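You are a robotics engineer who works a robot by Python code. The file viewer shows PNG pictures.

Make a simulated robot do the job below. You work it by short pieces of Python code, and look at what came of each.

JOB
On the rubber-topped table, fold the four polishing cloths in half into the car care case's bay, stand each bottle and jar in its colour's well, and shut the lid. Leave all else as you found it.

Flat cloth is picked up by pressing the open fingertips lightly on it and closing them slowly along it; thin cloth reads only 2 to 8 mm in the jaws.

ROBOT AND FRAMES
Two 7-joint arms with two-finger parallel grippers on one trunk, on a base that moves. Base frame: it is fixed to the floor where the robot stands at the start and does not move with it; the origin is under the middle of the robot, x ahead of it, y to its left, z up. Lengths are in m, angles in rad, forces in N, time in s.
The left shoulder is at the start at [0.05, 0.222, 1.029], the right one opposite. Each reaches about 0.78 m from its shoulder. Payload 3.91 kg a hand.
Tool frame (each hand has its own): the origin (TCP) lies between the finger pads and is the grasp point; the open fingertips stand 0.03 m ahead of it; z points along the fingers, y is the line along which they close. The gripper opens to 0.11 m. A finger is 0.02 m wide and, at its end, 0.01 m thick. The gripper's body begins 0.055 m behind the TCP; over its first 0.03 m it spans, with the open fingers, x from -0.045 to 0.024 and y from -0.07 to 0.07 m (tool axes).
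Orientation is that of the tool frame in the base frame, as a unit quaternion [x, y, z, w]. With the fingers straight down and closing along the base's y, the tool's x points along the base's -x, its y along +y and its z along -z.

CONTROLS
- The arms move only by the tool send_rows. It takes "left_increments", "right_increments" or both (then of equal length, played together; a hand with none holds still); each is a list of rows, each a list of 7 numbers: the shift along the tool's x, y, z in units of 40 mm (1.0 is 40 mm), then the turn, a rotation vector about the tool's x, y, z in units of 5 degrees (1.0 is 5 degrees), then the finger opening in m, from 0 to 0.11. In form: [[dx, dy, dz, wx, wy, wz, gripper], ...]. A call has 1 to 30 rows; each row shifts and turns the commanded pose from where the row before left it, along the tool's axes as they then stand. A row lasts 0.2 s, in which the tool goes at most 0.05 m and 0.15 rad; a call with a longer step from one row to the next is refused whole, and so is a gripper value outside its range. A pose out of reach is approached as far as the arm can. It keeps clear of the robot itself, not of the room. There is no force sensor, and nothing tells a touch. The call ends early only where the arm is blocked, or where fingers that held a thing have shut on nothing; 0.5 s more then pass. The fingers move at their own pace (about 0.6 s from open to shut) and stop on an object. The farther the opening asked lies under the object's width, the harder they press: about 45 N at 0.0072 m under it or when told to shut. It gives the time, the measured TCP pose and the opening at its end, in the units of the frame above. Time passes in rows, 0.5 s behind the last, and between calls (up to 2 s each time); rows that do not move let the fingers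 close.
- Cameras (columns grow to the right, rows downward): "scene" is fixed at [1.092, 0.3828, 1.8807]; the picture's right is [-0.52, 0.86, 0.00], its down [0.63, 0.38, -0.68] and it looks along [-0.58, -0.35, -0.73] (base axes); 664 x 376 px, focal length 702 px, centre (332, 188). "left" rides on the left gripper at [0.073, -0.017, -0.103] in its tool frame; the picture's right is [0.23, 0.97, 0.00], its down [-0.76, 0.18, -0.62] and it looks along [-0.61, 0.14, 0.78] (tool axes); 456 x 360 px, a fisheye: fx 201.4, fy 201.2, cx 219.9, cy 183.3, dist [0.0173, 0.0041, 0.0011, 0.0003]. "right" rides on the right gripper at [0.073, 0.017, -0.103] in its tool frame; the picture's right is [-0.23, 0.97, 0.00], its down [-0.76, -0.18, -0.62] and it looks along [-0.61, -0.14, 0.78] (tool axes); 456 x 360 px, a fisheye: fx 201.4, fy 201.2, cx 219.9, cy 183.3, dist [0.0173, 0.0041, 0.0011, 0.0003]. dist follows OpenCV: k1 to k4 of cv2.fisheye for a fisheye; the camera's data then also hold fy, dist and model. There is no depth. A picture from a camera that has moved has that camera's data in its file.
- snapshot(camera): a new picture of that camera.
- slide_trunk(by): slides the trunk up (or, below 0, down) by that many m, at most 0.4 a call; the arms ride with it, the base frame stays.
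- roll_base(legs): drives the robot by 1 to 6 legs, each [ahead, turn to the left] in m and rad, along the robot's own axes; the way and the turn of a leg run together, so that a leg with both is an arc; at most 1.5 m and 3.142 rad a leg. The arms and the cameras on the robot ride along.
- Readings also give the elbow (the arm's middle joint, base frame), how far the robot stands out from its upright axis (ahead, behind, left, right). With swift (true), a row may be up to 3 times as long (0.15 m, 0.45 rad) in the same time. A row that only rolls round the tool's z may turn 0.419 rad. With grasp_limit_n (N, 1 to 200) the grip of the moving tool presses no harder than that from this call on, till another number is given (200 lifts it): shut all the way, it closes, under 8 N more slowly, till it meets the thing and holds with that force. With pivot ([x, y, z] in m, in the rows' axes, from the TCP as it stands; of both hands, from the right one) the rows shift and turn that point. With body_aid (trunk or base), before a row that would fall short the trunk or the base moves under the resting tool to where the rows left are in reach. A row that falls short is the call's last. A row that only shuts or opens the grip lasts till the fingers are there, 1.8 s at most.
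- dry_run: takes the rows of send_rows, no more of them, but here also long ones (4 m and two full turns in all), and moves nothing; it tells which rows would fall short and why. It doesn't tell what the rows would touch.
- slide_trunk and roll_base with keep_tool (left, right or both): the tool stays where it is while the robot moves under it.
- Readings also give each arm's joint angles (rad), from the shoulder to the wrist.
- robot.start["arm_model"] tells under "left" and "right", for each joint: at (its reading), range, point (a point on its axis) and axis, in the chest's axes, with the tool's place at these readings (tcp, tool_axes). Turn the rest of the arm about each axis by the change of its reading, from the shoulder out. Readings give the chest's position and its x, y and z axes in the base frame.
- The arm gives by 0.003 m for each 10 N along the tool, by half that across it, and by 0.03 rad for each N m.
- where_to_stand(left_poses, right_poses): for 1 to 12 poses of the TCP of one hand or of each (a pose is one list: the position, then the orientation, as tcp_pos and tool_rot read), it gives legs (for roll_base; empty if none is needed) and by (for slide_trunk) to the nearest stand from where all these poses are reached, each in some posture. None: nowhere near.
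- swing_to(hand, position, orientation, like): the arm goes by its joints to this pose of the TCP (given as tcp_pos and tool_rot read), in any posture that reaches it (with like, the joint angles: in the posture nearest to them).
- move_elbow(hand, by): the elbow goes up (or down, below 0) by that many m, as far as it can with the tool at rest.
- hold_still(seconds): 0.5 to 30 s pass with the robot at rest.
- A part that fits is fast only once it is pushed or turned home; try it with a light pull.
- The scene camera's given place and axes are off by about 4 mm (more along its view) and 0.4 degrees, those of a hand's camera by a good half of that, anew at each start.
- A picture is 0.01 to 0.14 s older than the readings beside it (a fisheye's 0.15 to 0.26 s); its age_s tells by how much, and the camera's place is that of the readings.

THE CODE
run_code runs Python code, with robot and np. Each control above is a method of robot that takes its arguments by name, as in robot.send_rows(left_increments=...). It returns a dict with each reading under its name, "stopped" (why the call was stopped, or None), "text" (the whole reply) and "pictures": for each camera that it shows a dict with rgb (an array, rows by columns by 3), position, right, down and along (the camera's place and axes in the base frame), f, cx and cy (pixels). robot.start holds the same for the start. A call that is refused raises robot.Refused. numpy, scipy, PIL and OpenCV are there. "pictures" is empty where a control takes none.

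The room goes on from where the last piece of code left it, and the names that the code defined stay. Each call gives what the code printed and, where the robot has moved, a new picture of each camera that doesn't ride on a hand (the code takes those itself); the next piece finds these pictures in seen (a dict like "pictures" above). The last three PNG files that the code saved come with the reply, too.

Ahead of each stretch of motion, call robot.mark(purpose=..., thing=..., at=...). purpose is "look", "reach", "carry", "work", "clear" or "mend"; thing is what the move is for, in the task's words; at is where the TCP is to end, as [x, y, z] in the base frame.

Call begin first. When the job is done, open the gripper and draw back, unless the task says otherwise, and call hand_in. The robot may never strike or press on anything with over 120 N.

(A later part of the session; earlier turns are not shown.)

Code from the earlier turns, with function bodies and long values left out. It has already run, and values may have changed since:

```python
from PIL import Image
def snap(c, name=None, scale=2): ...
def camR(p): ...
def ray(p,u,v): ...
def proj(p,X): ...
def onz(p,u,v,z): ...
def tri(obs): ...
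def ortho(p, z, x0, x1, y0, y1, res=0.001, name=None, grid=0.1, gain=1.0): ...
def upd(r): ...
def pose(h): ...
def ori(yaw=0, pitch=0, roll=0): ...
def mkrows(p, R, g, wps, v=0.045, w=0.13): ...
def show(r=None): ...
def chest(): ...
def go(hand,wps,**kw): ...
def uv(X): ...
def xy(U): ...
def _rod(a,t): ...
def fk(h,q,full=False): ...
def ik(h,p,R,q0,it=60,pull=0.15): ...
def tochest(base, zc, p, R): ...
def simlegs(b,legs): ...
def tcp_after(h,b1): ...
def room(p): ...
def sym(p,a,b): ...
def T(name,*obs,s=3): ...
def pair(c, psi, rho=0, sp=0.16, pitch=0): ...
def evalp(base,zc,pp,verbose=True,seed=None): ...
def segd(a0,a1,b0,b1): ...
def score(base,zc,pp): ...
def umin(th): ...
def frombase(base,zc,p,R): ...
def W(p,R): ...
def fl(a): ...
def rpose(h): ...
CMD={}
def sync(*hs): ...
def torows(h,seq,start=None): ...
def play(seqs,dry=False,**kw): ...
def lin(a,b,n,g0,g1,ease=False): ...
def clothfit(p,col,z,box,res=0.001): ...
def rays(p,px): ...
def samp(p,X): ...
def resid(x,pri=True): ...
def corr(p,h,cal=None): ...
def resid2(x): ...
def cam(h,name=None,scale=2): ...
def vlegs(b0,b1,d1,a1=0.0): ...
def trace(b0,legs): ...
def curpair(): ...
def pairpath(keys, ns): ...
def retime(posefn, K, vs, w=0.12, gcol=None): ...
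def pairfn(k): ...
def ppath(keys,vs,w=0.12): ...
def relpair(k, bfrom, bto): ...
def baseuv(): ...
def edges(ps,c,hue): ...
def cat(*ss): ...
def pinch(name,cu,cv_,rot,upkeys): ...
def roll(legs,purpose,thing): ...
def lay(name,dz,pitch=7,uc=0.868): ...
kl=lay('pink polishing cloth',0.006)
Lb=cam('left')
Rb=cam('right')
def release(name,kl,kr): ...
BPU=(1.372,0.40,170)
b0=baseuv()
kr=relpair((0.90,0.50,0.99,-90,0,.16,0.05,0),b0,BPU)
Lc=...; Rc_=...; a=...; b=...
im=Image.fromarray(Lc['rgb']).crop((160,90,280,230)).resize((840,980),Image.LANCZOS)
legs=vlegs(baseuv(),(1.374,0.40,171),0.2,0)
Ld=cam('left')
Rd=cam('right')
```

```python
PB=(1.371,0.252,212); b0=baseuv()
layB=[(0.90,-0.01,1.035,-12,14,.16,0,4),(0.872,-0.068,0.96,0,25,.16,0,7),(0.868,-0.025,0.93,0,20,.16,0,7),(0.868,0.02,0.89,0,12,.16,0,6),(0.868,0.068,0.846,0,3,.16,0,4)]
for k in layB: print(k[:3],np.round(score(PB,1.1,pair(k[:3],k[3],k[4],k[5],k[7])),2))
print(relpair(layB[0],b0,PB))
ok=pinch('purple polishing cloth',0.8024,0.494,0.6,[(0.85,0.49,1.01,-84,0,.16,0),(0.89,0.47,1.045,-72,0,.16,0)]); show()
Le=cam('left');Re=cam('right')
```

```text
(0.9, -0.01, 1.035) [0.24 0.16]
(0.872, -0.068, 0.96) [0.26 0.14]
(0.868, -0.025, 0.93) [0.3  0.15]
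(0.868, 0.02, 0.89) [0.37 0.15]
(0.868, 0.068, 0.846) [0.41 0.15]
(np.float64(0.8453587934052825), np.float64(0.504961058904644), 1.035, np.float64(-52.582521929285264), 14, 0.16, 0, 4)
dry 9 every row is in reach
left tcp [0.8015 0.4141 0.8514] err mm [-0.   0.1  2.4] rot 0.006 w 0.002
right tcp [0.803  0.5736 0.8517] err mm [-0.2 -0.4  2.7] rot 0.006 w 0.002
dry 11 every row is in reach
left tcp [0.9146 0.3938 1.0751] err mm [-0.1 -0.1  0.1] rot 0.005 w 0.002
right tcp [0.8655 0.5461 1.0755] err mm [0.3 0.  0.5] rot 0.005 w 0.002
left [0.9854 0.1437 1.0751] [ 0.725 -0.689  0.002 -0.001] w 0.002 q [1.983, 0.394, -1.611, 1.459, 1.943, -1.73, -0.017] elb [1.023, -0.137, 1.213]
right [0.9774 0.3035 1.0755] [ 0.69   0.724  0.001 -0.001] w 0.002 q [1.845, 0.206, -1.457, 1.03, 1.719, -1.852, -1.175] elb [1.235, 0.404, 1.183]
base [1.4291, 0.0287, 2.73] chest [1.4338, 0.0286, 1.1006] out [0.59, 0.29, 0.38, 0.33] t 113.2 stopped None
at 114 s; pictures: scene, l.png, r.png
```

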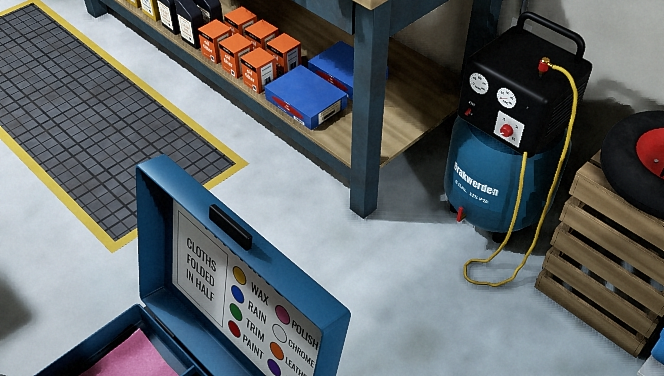

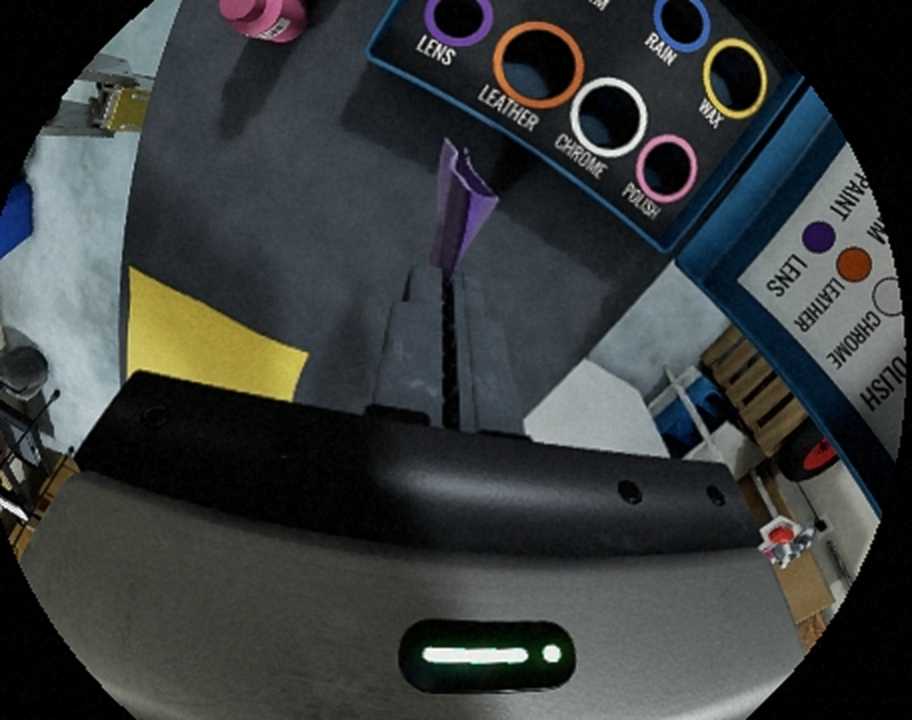

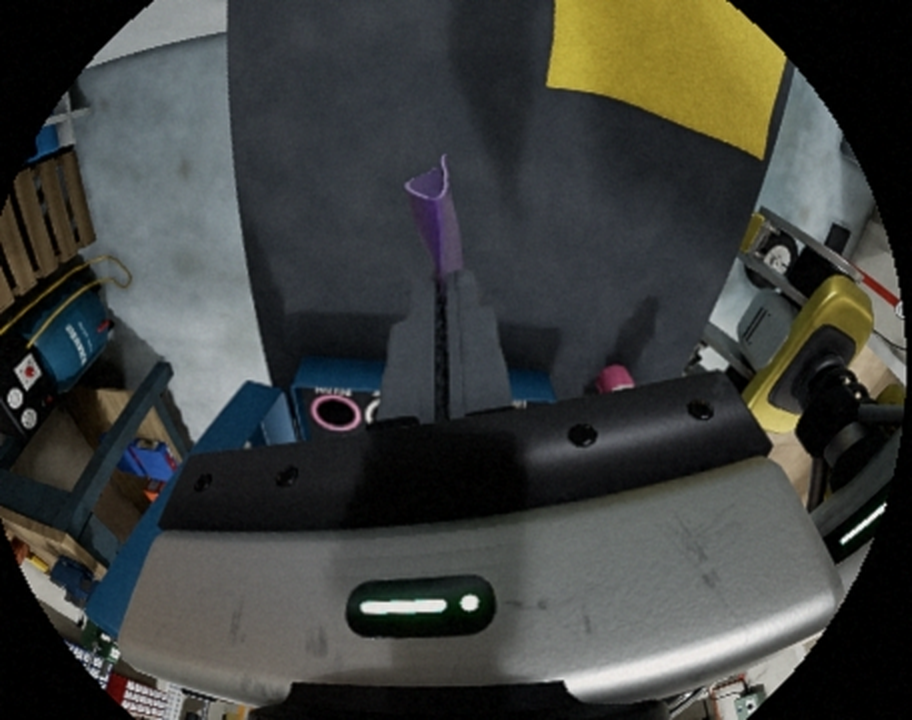

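```python
legs=vlegs(baseuv(),(1.373,0.255,212),0.17,0)
roll(legs,'carry','purple polishing cloth')
k0=curpair()
keys=[k0,(0.885,-0.05,1.01,-8,18,.16,0,5),(0.869,-0.068,0.955,0,25,.16,0,6),(0.868,-0.02,0.928,0,19,.16,0,6)]
seq=ppath(keys,[0.032,0.02,0.016])
if 'every row' in play(seq,dry=True):
    robot.mark(purpose='carry',thing='purple polishing cloth',at=fl(xy(seq['left'][-1][0]))); play(seq); show()
La=cam('left');Ra=cam('right')
```

```text
legs [(-0.17, np.float64(0.0)), (0.0, np.float64(46.4)), (0.205, np.float64(-5.8))] hip clear 0.048 wheel dist 0.445 leg dist 0.366 0.522
base [  1.3776   0.2583 211.9935] None [  0.964  -0.01    1.045 -31.354   0.      0.16    0.   ]
dry 13 every row is in reach
left tcp [ 0.9508 -0.0101  0.9565] err mm [-0.3  0.2  0.3] rot 0.002 w 0.002
right tcp [ 0.791  -0.0099  0.956 ] err mm [-0.1  0.4 -0.2] rot 0.007 w 0.002
left [ 0.9158 -0.2558  0.9565] [ 0.975 -0.138 -0.073  0.157] w 0.002 q [1.85, 0.044, -1.841, 1.328, 1.58, -1.522, 0.674] elb [1.139, -0.416, 1.178]
right [ 0.7615 -0.2143  0.956 ] [ 0.14   0.975 -0.158 -0.071] w 0.002 q [1.583, 0.25, -1.452, 0.857, 1.536, -1.325, -1.957] elb [0.99, 0.053, 1.107]
base [1.397, -0.1072, -2.845] chest [1.3988, -0.1103, 1.1012] out [0.69, 0.29, 0.29, 0.34] t 122.5 stopped None
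at 123 s; pictures: scene, l.png, r.png
```

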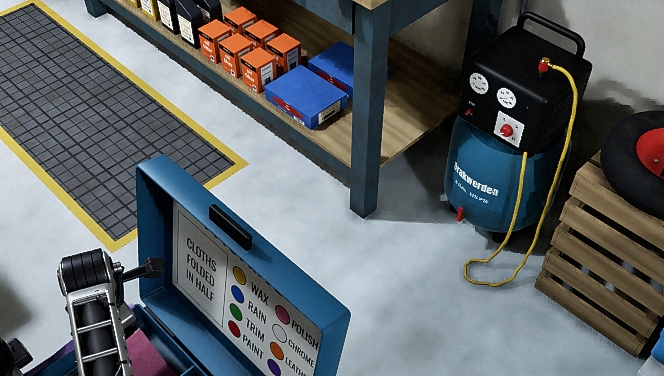

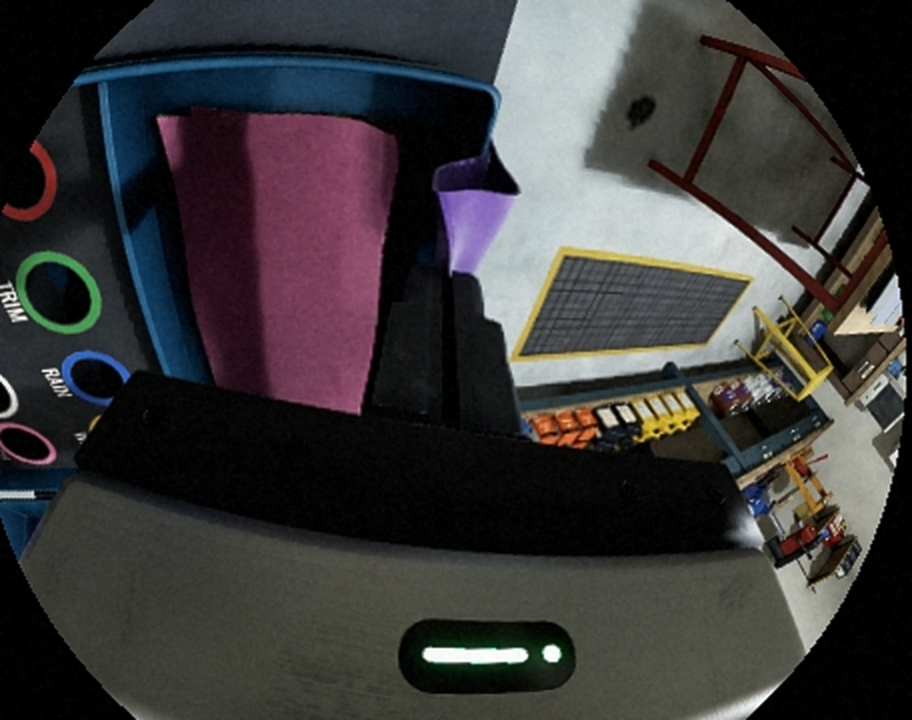

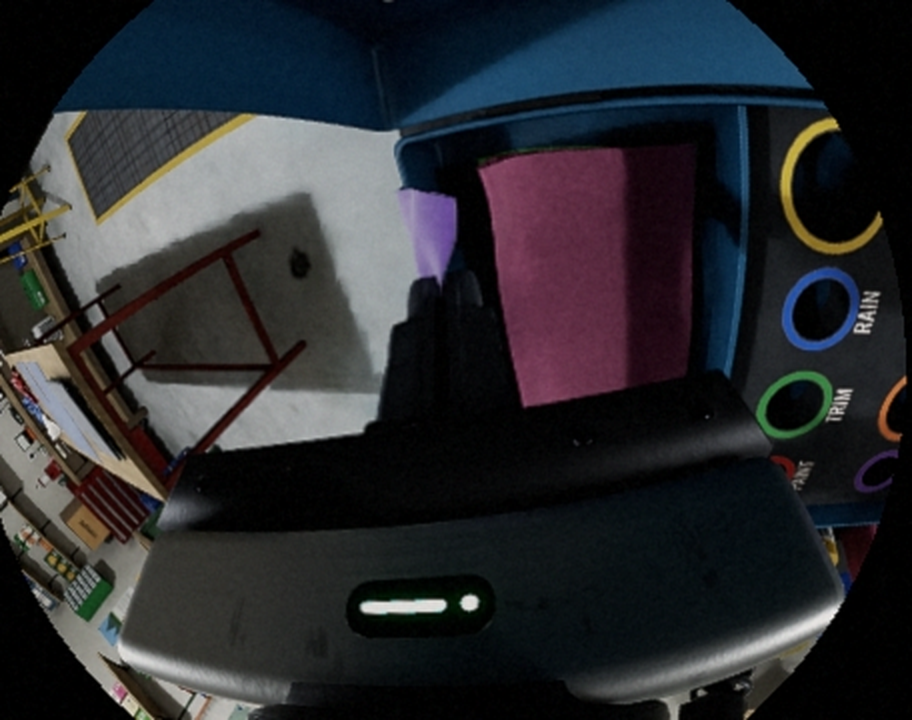

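```python
keys=[(0.868,-0.02,0.928,0,19,.16,0,6),(0.868,0.018,0.893,0,13,.16,0,5),(0.868,0.046,0.865,0,8,.16,0,4),(0.868,0.071,0.847,0,4,.16,0,3)]
seq=ppath(keys,[0.016,0.013,0.01]); kl=keys[-1]
if 'every row' in play(seq,dry=True):
    robot.mark(purpose='carry',thing='purple polishing cloth',at=fl(xy(seq['left'][-1][0]))); play(seq); show()
Lb=cam('left');Rb=cam('right')
a=ortho(Lb,0.842,0.70,1.04,-0.07,0.14,0.0005,None,0.05,1.7);b=ortho(Rb,0.842,0.70,1.04,-0.07,0.14,0.0005,None,0.05,1.7)
Image.fromarray(np.hstack([a,b])).save('o1.png')
```

```text
dry 10 every row is in reach
left tcp [0.9494 0.0726 0.8767] err mm [-0.2 -0.5 -0.2] rot 0.003 w 0.002
right tcp [0.7901 0.0732 0.8769] err mm [0.5 0.1 0. ] rot 0.004 w 0.002
left [ 0.9358 -0.1756  0.8767] [ 0.99  -0.131 -0.03   0.03 ] w 0.002 q [1.649, -0.058, -1.805, 1.243, 1.637, -1.379, 0.73] elb [1.123, -0.389, 1.12]
right [ 0.7821 -0.1338  0.8769] [ 0.132  0.99  -0.032 -0.032] w 0.002 q [1.503, 0.379, -1.567, 0.99, 1.506, -1.429, -1.963] elb [0.988, 0.091, 1.082]
base [1.4002, -0.1131, -2.841] chest [1.3988, -0.1104, 1.1015] out [0.66, 0.29, 0.29, 0.38] t 125.0 stopped None
at 125 s; pictures: scene, l.png, r.png, o1.png
```

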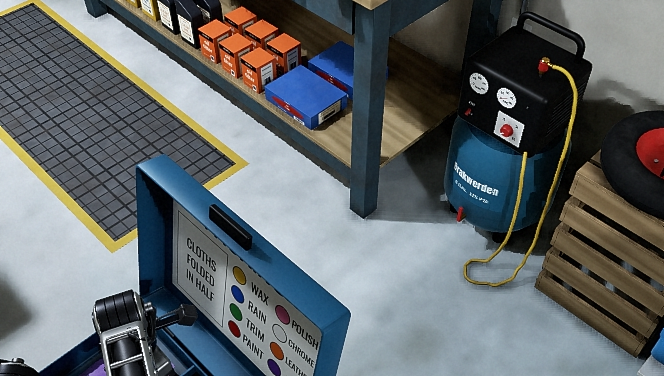

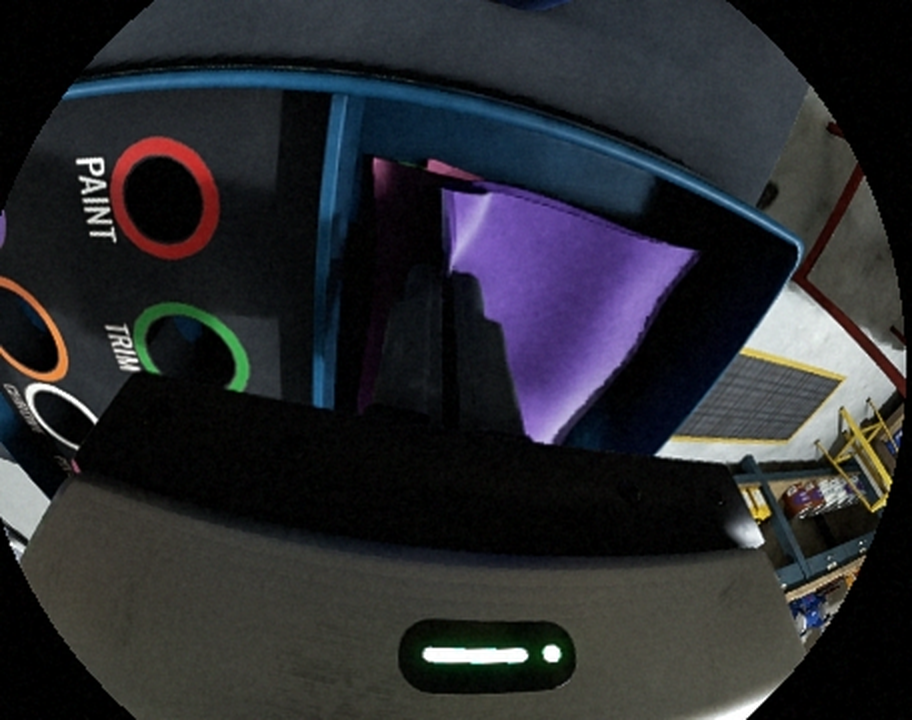

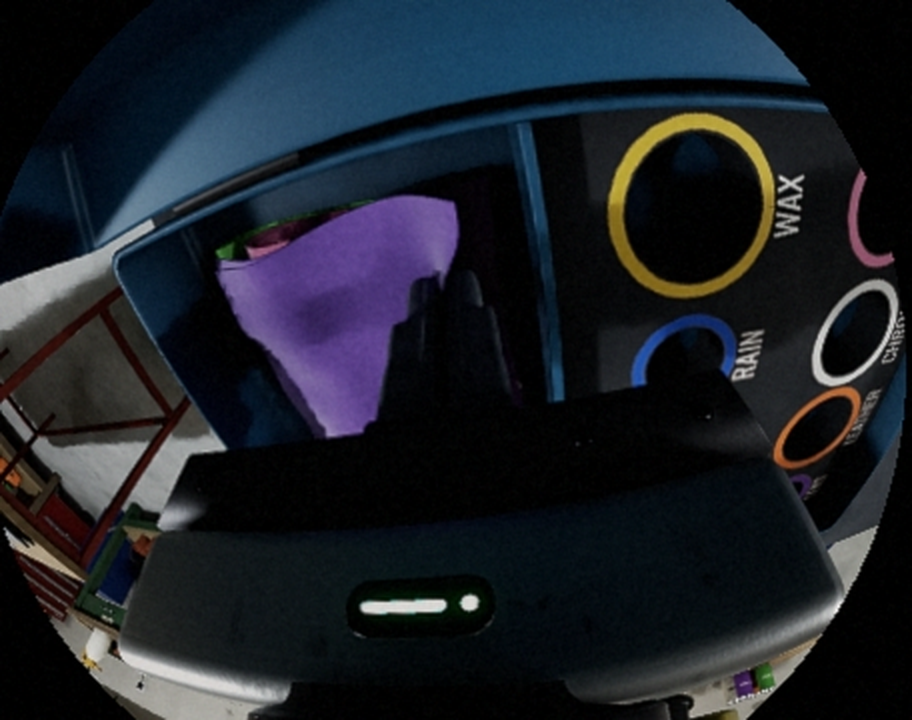

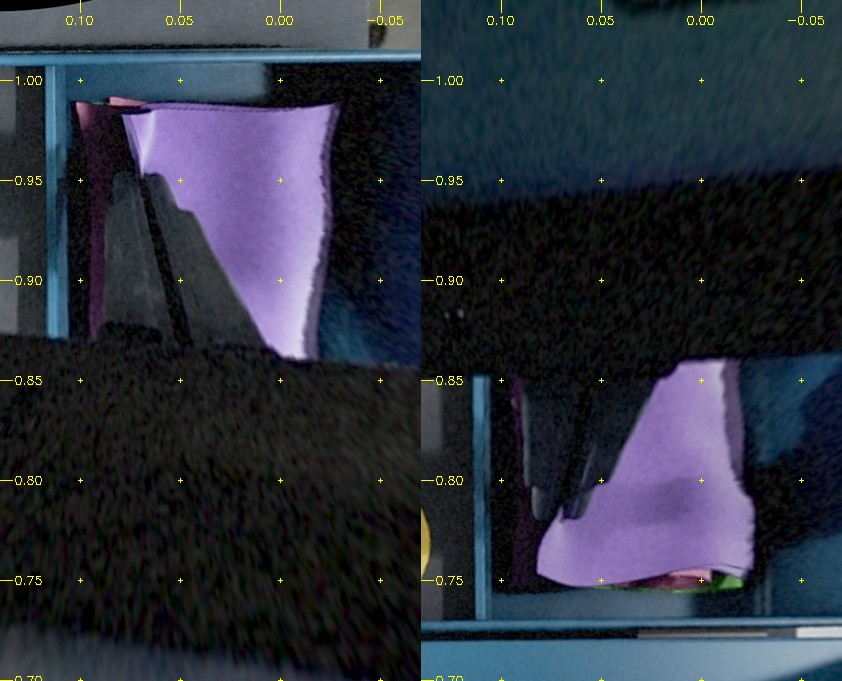

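```python
def zoom(p,box,sc,name,g=0.7):
    im=Image.fromarray((255*(p['rgb']/255.)**g).astype(np.uint8)).crop(box); im=im.resize((im.width*sc,im.height*sc),Image.BICUBIC); im.save(name)
def avg(h,n=4):
    ps=[robot.snapshot(camera=h)['pictures'][h] for _ in range(n)]; p=dict(ps[-1]); p['rgb']=np.mean([q['rgb'] for q in ps],0).astype(np.uint8)
    return corr(room(p),h) if h!='scene' else room(p)
Rb2=avg('right'); Lb2=avg('left')
zoom(Rb2,(90,80,250,225),7,'c1.png'); zoom(Lb2,(170,65,370,230),6,'c2.png')
```

```text
at 125 s; pictures: c1.png, c2.png
```

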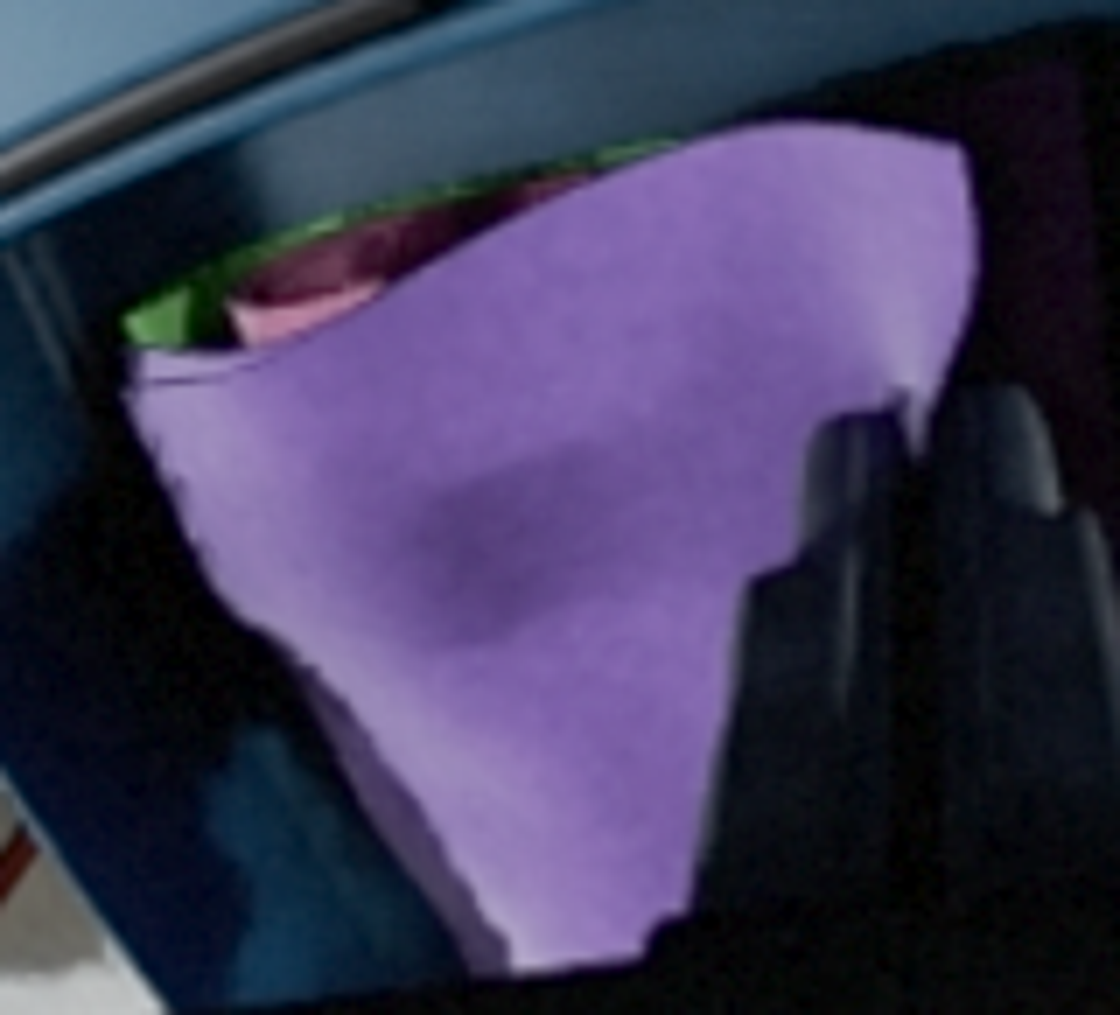

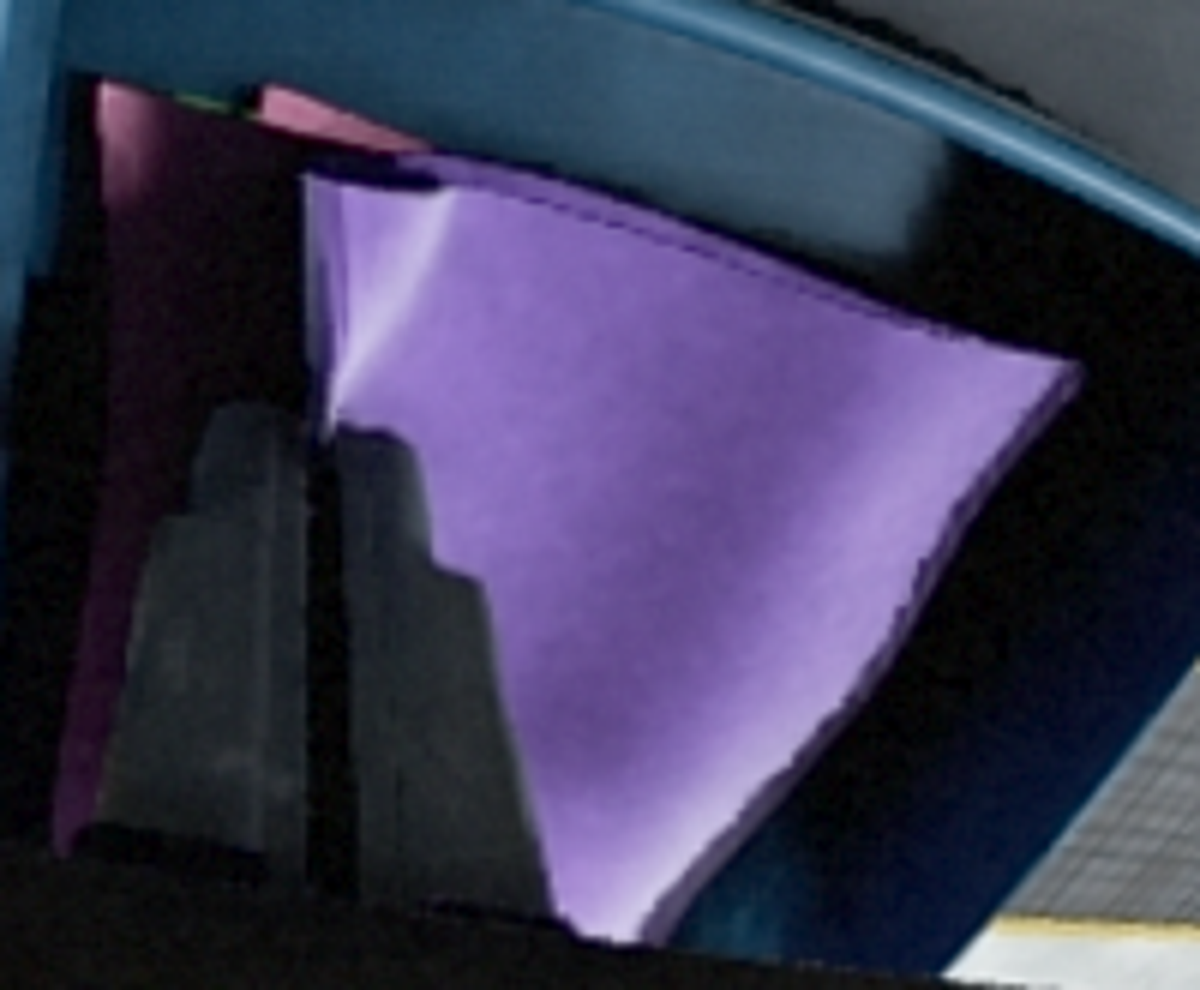

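```python
for st in [(1.385,0.38,142),(1.38,0.42,147),(1.378,0.45,150),(1.375,0.48,155)]: print(st,np.round(score(st,1.1,pair((1.06,0.757,0.82),-91)),2),np.round(score(st,1.1,pair((1.06,0.757,0.94),-91)),2))
def releaseB(name,kl,kr):
    s1={h:[(*CMD[h],0.018)]*2 for h in CMD}
    s2=ppath([(*kl[:6],0.018,kl[7]),(kl[0],kl[1]+0.003,kl[2]+0.04,0,kl[4],.16,0.018,kl[7]),(0.885,0.075,0.96,-3,2,.16,0.035,2),kr],[0.015,0.035,0.04])
    seq=cat(s1,s2)
    if 'every row' not in play(seq,dry=True): return False
    robot.mark(purpose='clear',thing=name,at=fl(xy(seq['left'][-1][0]))); play(seq); return True
BY=(1.38,0.43,148); b0=baseuv()
kr=relpair((1.04,0.72,0.99,-91,0,.16,0.05,0),b0,BY); print(kr)
if releaseB('purple polishing cloth',kl,kr):
    Lc=cam('left');Rc_=cam('right')
    a=ortho(Lc,0.845,0.70,1.04,-0.07,0.14,0.0005,None,0.05,1.5);b=ortho(Rc_,0.845,0.70,1.04,-0.07,0.14,0.0005,None,0.05,1.5)
    Image.fromarray(np.hstack([a,b])).save('o1.png')
for d1,a1 in ((0.15,0),(0.18,0),(0.2,0),(0.22,0)): trace(b0,vlegs(b0,BY,d1,np.radians(a1)))
```

```text
(1.385, 0.38, 142) [0.46 0.16] [0.28 0.16]
(1.38, 0.42, 147) [0.46 0.16] [0.29 0.16]
(1.378, 0.45, 150) [0.46 0.16] [0.29 0.16]
(1.375, 0.48, 155) [0.46 0.16] [0.29 0.16]
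(np.float64(0.9727620315359338), np.float64(0.07309886542779084), 0.99, np.float64(-26.777309596666868), 0, 0.16, 0.05, 0)
dry 12 every row is in reach
left tcp [1.0442 0.037  1.0207] err mm [ 0.  -0.   0.7] rot 0.004 w 0.05
right tcp [0.9014 0.1095 1.0202] err mm [0.  0.4 0.2] rot 0.004 w 0.05
legs [(-0.15, np.float64(0.0)), (0.0, np.float64(-74.2)), (0.161, np.float64(10.0))] hip clear 0.055 wheel dist 0.476 leg dist 0.387 0.484
legs [(-0.18, np.float64(0.0)), (0.0, np.float64(-55.6)), (0.174, np.float64(-8.6))] hip clear 0.055 wheel dist 0.451 leg dist 0.391 0.484
legs [(-0.2, np.float64(0.0)), (0.0, np.float64(-44.9)), (0.186, np.float64(-19.3))] hip clear 0.055 wheel dist 0.435 leg dist 0.393 0.484
legs [(-0.22, np.float64(0.0)), (0.0, np.float64(-35.4)), (0.199, np.float64(-28.8))] hip clear 0.055 wheel dist 0.419 leg dist 0.395 0.484
at 128 s; pictures: scene, l.png, r.png, o1.png
```

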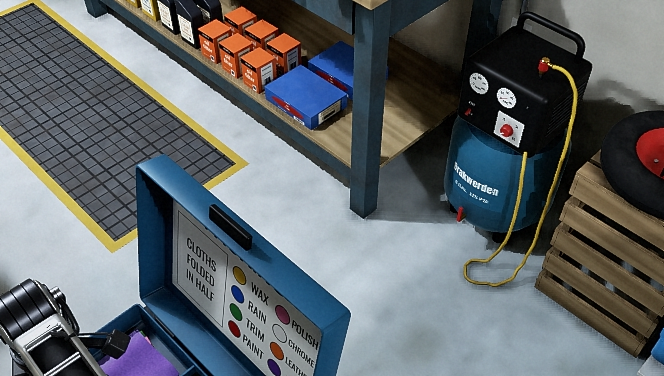

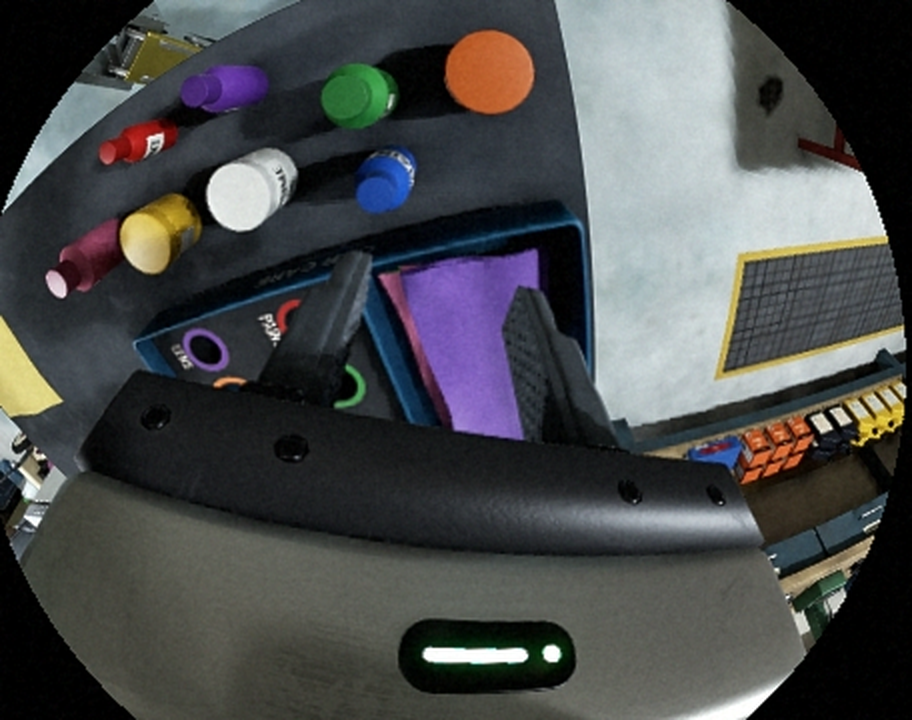

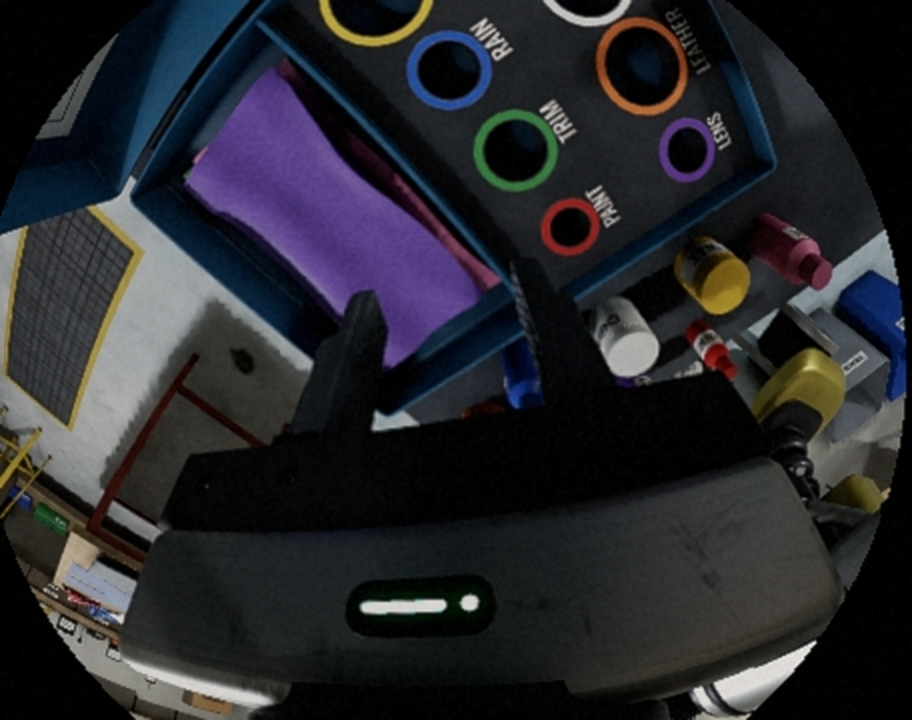

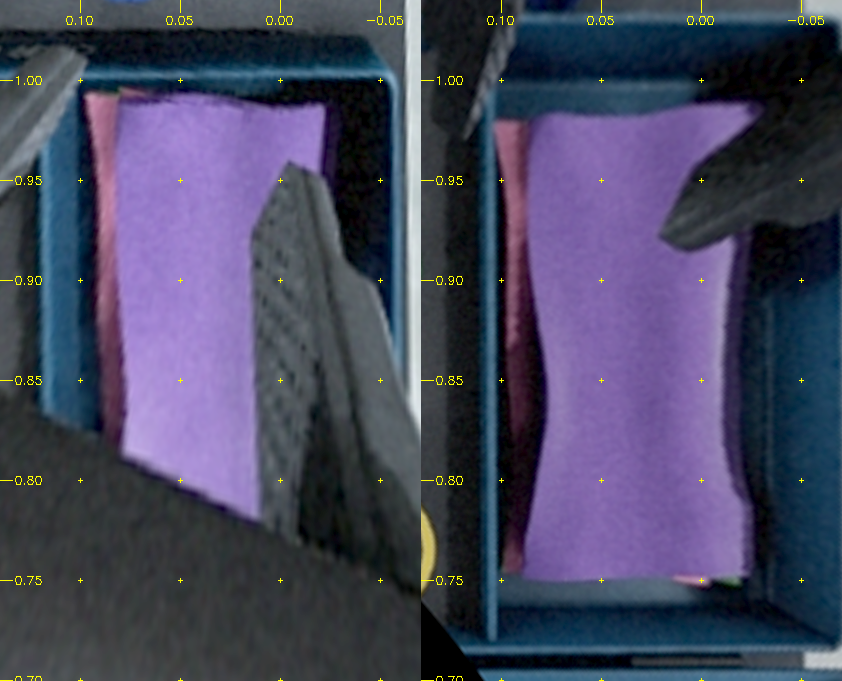

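```python
legs=vlegs(baseuv(),(1.385,0.41,146),0.16,0)
roll(legs,'reach','yellow polishing cloth')
Ld=cam('left');Rd=cam('right')
cp=edges([Ld,Rd],(1.06,0.757),26)
```

```text
legs [(-0.16, np.float64(0.0)), (0.0, np.float64(-55.0)), (0.15, np.float64(-11.2))] hip clear 0.057 wheel dist 0.468 leg dist 0.388 0.504
base [  1.3828   0.412  145.5198] None [  1.054   0.712   0.99  -93.348   0.      0.16    0.05 ]
centre 1.0600 0.7568 size 0.2383 0.2390 du/dv deg 1.23 [35, 28, 40, 39]
at 133 s; pictures: scene, l.png, r.png
```

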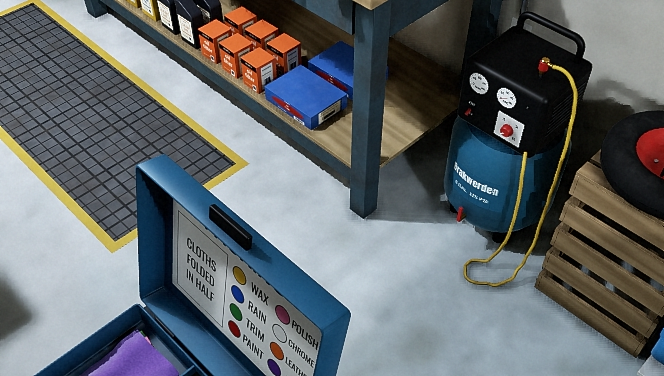

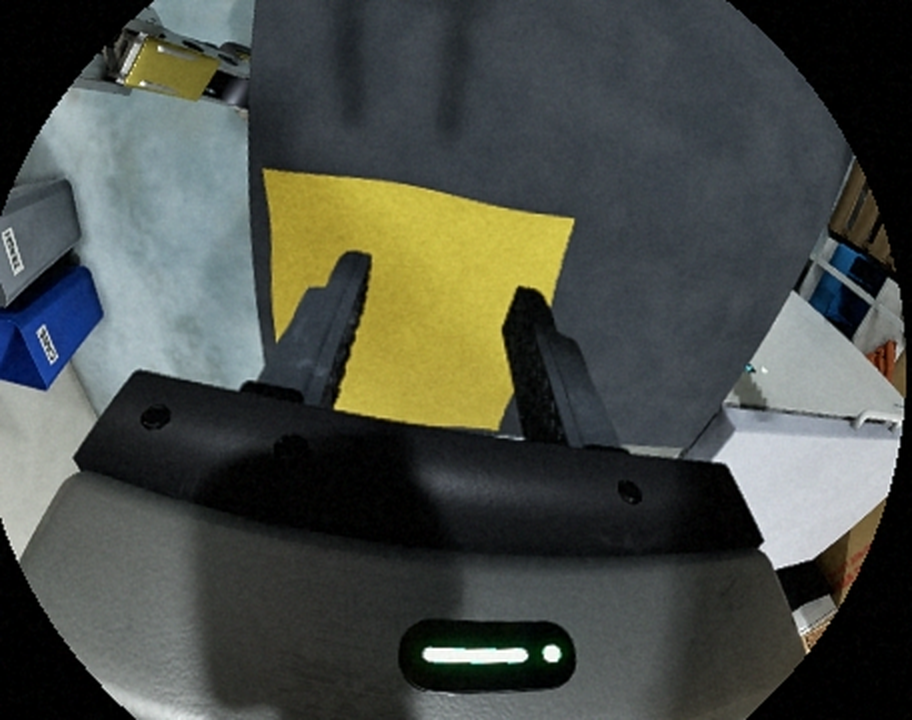

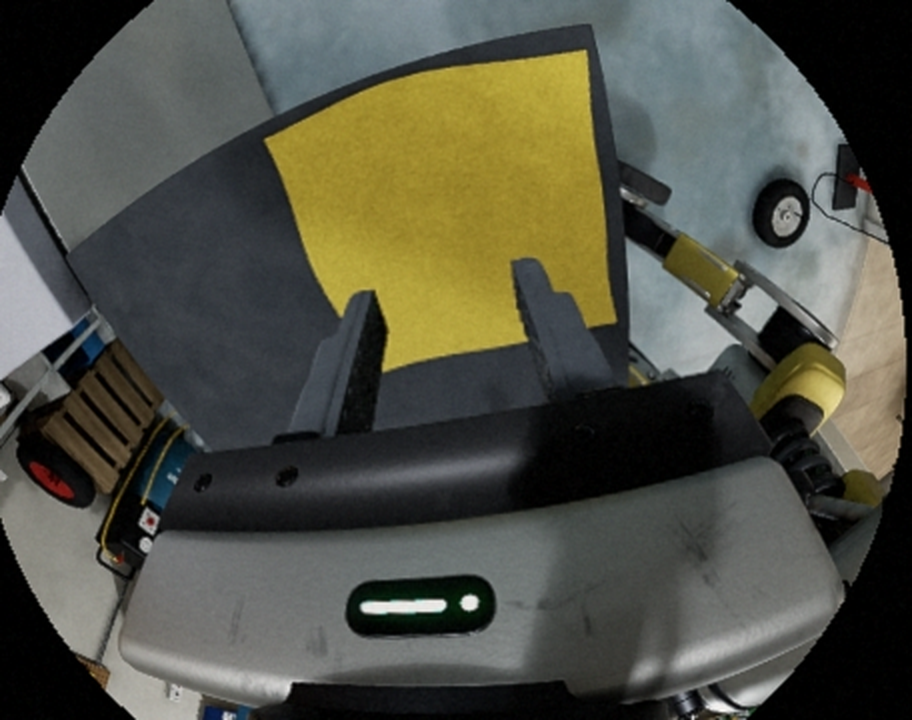

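```python
b0=baseuv(); print(relpair((0.96,0.0,1.045,-24,0,.16,0,0),b0,PB))
ok=pinch('yellow polishing cloth',1.060,0.7568,1.1,[(1.02,0.72,1.04,-90,0,.16,0)]); show()
Le=cam('left');Re=cam('right')
```

```text
(np.float64(0.9876957355825735), np.float64(0.6883188444589883), 1.045, np.float64(-90.48021426919846), 0, 0.16, 0, 0)
dry 8 every row is in reach
left tcp [1.0585 0.6772 0.8514] err mm [0.  0.4 2.4] rot 0.006 w 0.002
right tcp [1.0605 0.8367 0.8516] err mm [-1.1 -0.1  2.6] rot 0.007 w 0.002
dry 10 every row is in reach
left tcp [1.0198 0.6403 1.0702] err mm [-0.2  0.3  0.2] rot 0.004 w 0.002
right tcp [1.0196 0.8003 1.0705] err mm [-0.4  0.3  0.5] rot 0.005 w 0.002
left [1.1508 0.3545 1.0702] [-0.608  0.794  0.    -0.002] w 0.002 q [1.927, 0.26, -1.515, 1.477, 1.904, -1.749, 0.283] elb [1.02, 0.104, 1.204]
right [1.192  0.5091 1.0705] [ 0.794  0.607 -0.001 -0.001] w 0.002 q [1.82, 0.367, -1.433, 1.189, 1.71, -1.864, -1.307] elb [1.467, 0.489, 1.174]
base [1.4419, 0.0406, 2.278] chest [1.4434, 0.0398, 1.1006] out [0.58, 0.29, 0.34, 0.38] t 140.7 stopped None
at 141 s; pictures: scene, l.png, r.png
```

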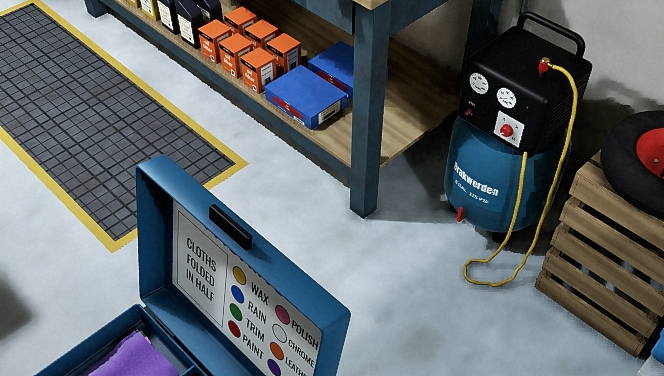

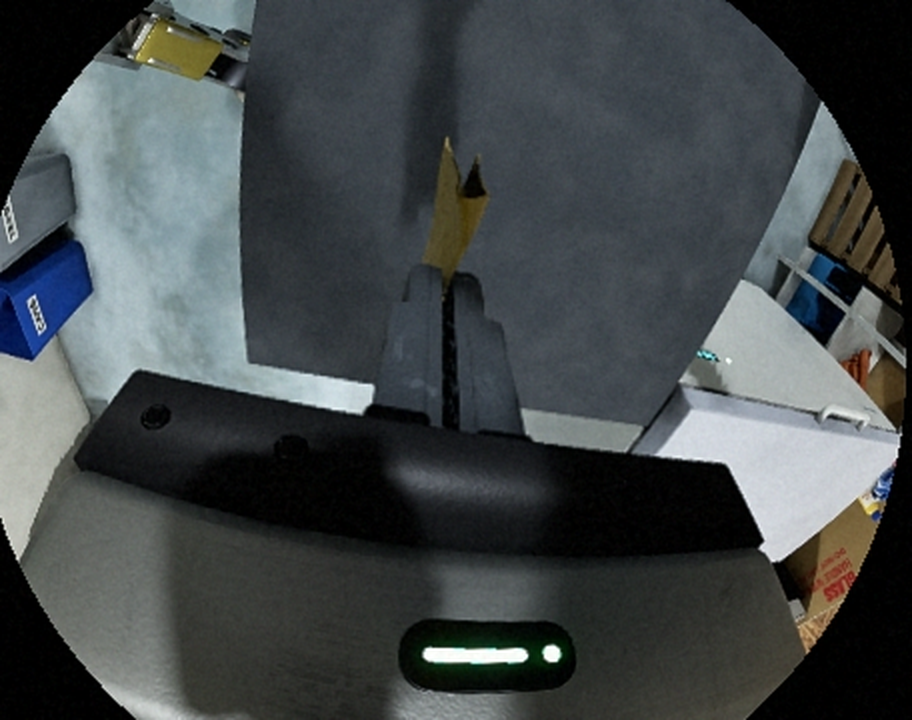

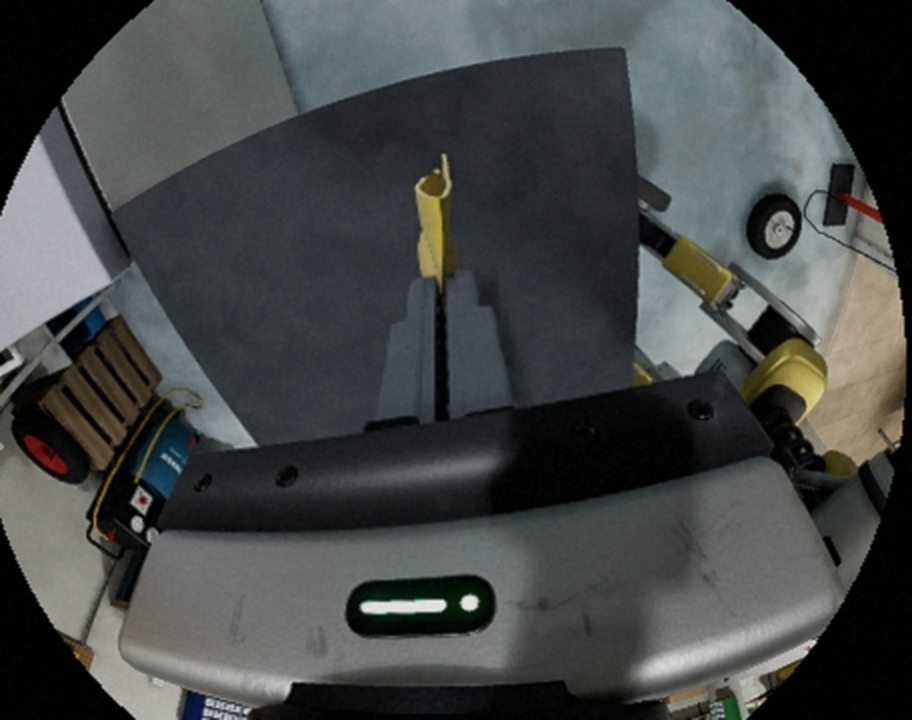

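```python
legs=vlegs(baseuv(),(1.372,0.252,211),0.15,0)
roll(legs,'carry','yellow polishing cloth')
k0=curpair()
keys=[k0,(0.885,-0.05,1.01,-8,18,.16,0,5),(0.869,-0.068,0.955,0,25,.16,0,6),(0.868,-0.02,0.93,0,20,.16,0,6),(0.868,0.02,0.902,0,15,.16,0,5),(0.868,0.05,0.879,0,11,.16,0,4),(0.868,0.073,0.859,0,9,.16,0,3)]
seq=ppath(keys,[0.032,0.02,0.016,0.016,0.013,0.01]); kl=keys[-1]
if 'every row' in play(seq,dry=True):
    robot.mark(purpose='carry',thing='yellow polishing cloth',at=fl(xy(seq['left'][-1][0]))); play(seq); show()
Lb=cam('left');Rb=cam('right')
a=ortho(Lb,0.852,0.70,1.04,-0.07,0.14,0.0005,None,0.05,1.7);b=ortho(Rb,0.852,0.70,1.04,-0.07,0.14,0.0005,None,0.05,1.7)
Image.fromarray(np.hstack([a,b])).save('o1.png')
```

```text
legs [(-0.15, np.float64(0.0)), (0.0, np.float64(62.3)), (0.154, np.float64(3.2))] hip clear 0.049 wheel dist 0.479 leg dist 0.363 0.518
base [  1.3718   0.2544 210.16  ] None [  0.94    0.056   1.04  -25.251   0.      0.16    0.   ]
dry 21 every row is in reach
left tcp [0.9496 0.0776 0.8886] err mm [-0.  -0.1  0. ] rot 0.005 w 0.002
right tcp [0.7893 0.0775 0.8883] err mm [-0.2 -0.2 -0.3] rot 0.001 w 0.002
left [ 0.9373 -0.1708  0.8886] [ 0.988 -0.134 -0.036  0.073] w 0.002 q [1.637, -0.044, -1.744, 1.309, 1.536, -1.497, 0.82] elb [1.108, -0.386, 1.117]
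right [ 0.7825 -0.1294  0.8883] [ 0.132  0.988 -0.075 -0.036] w 0.002 q [1.482, 0.415, -1.489, 1.073, 1.491, -1.407, -1.957] elb [0.99, 0.114, 1.077]
base [1.3905, -0.1094, -2.877] chest [1.3925, -0.1123, 1.1008] out [0.66, 0.29, 0.29, 0.39] t 151.9 stopped None
at 152 s; pictures: scene, l.png, r.png, o1.png
```

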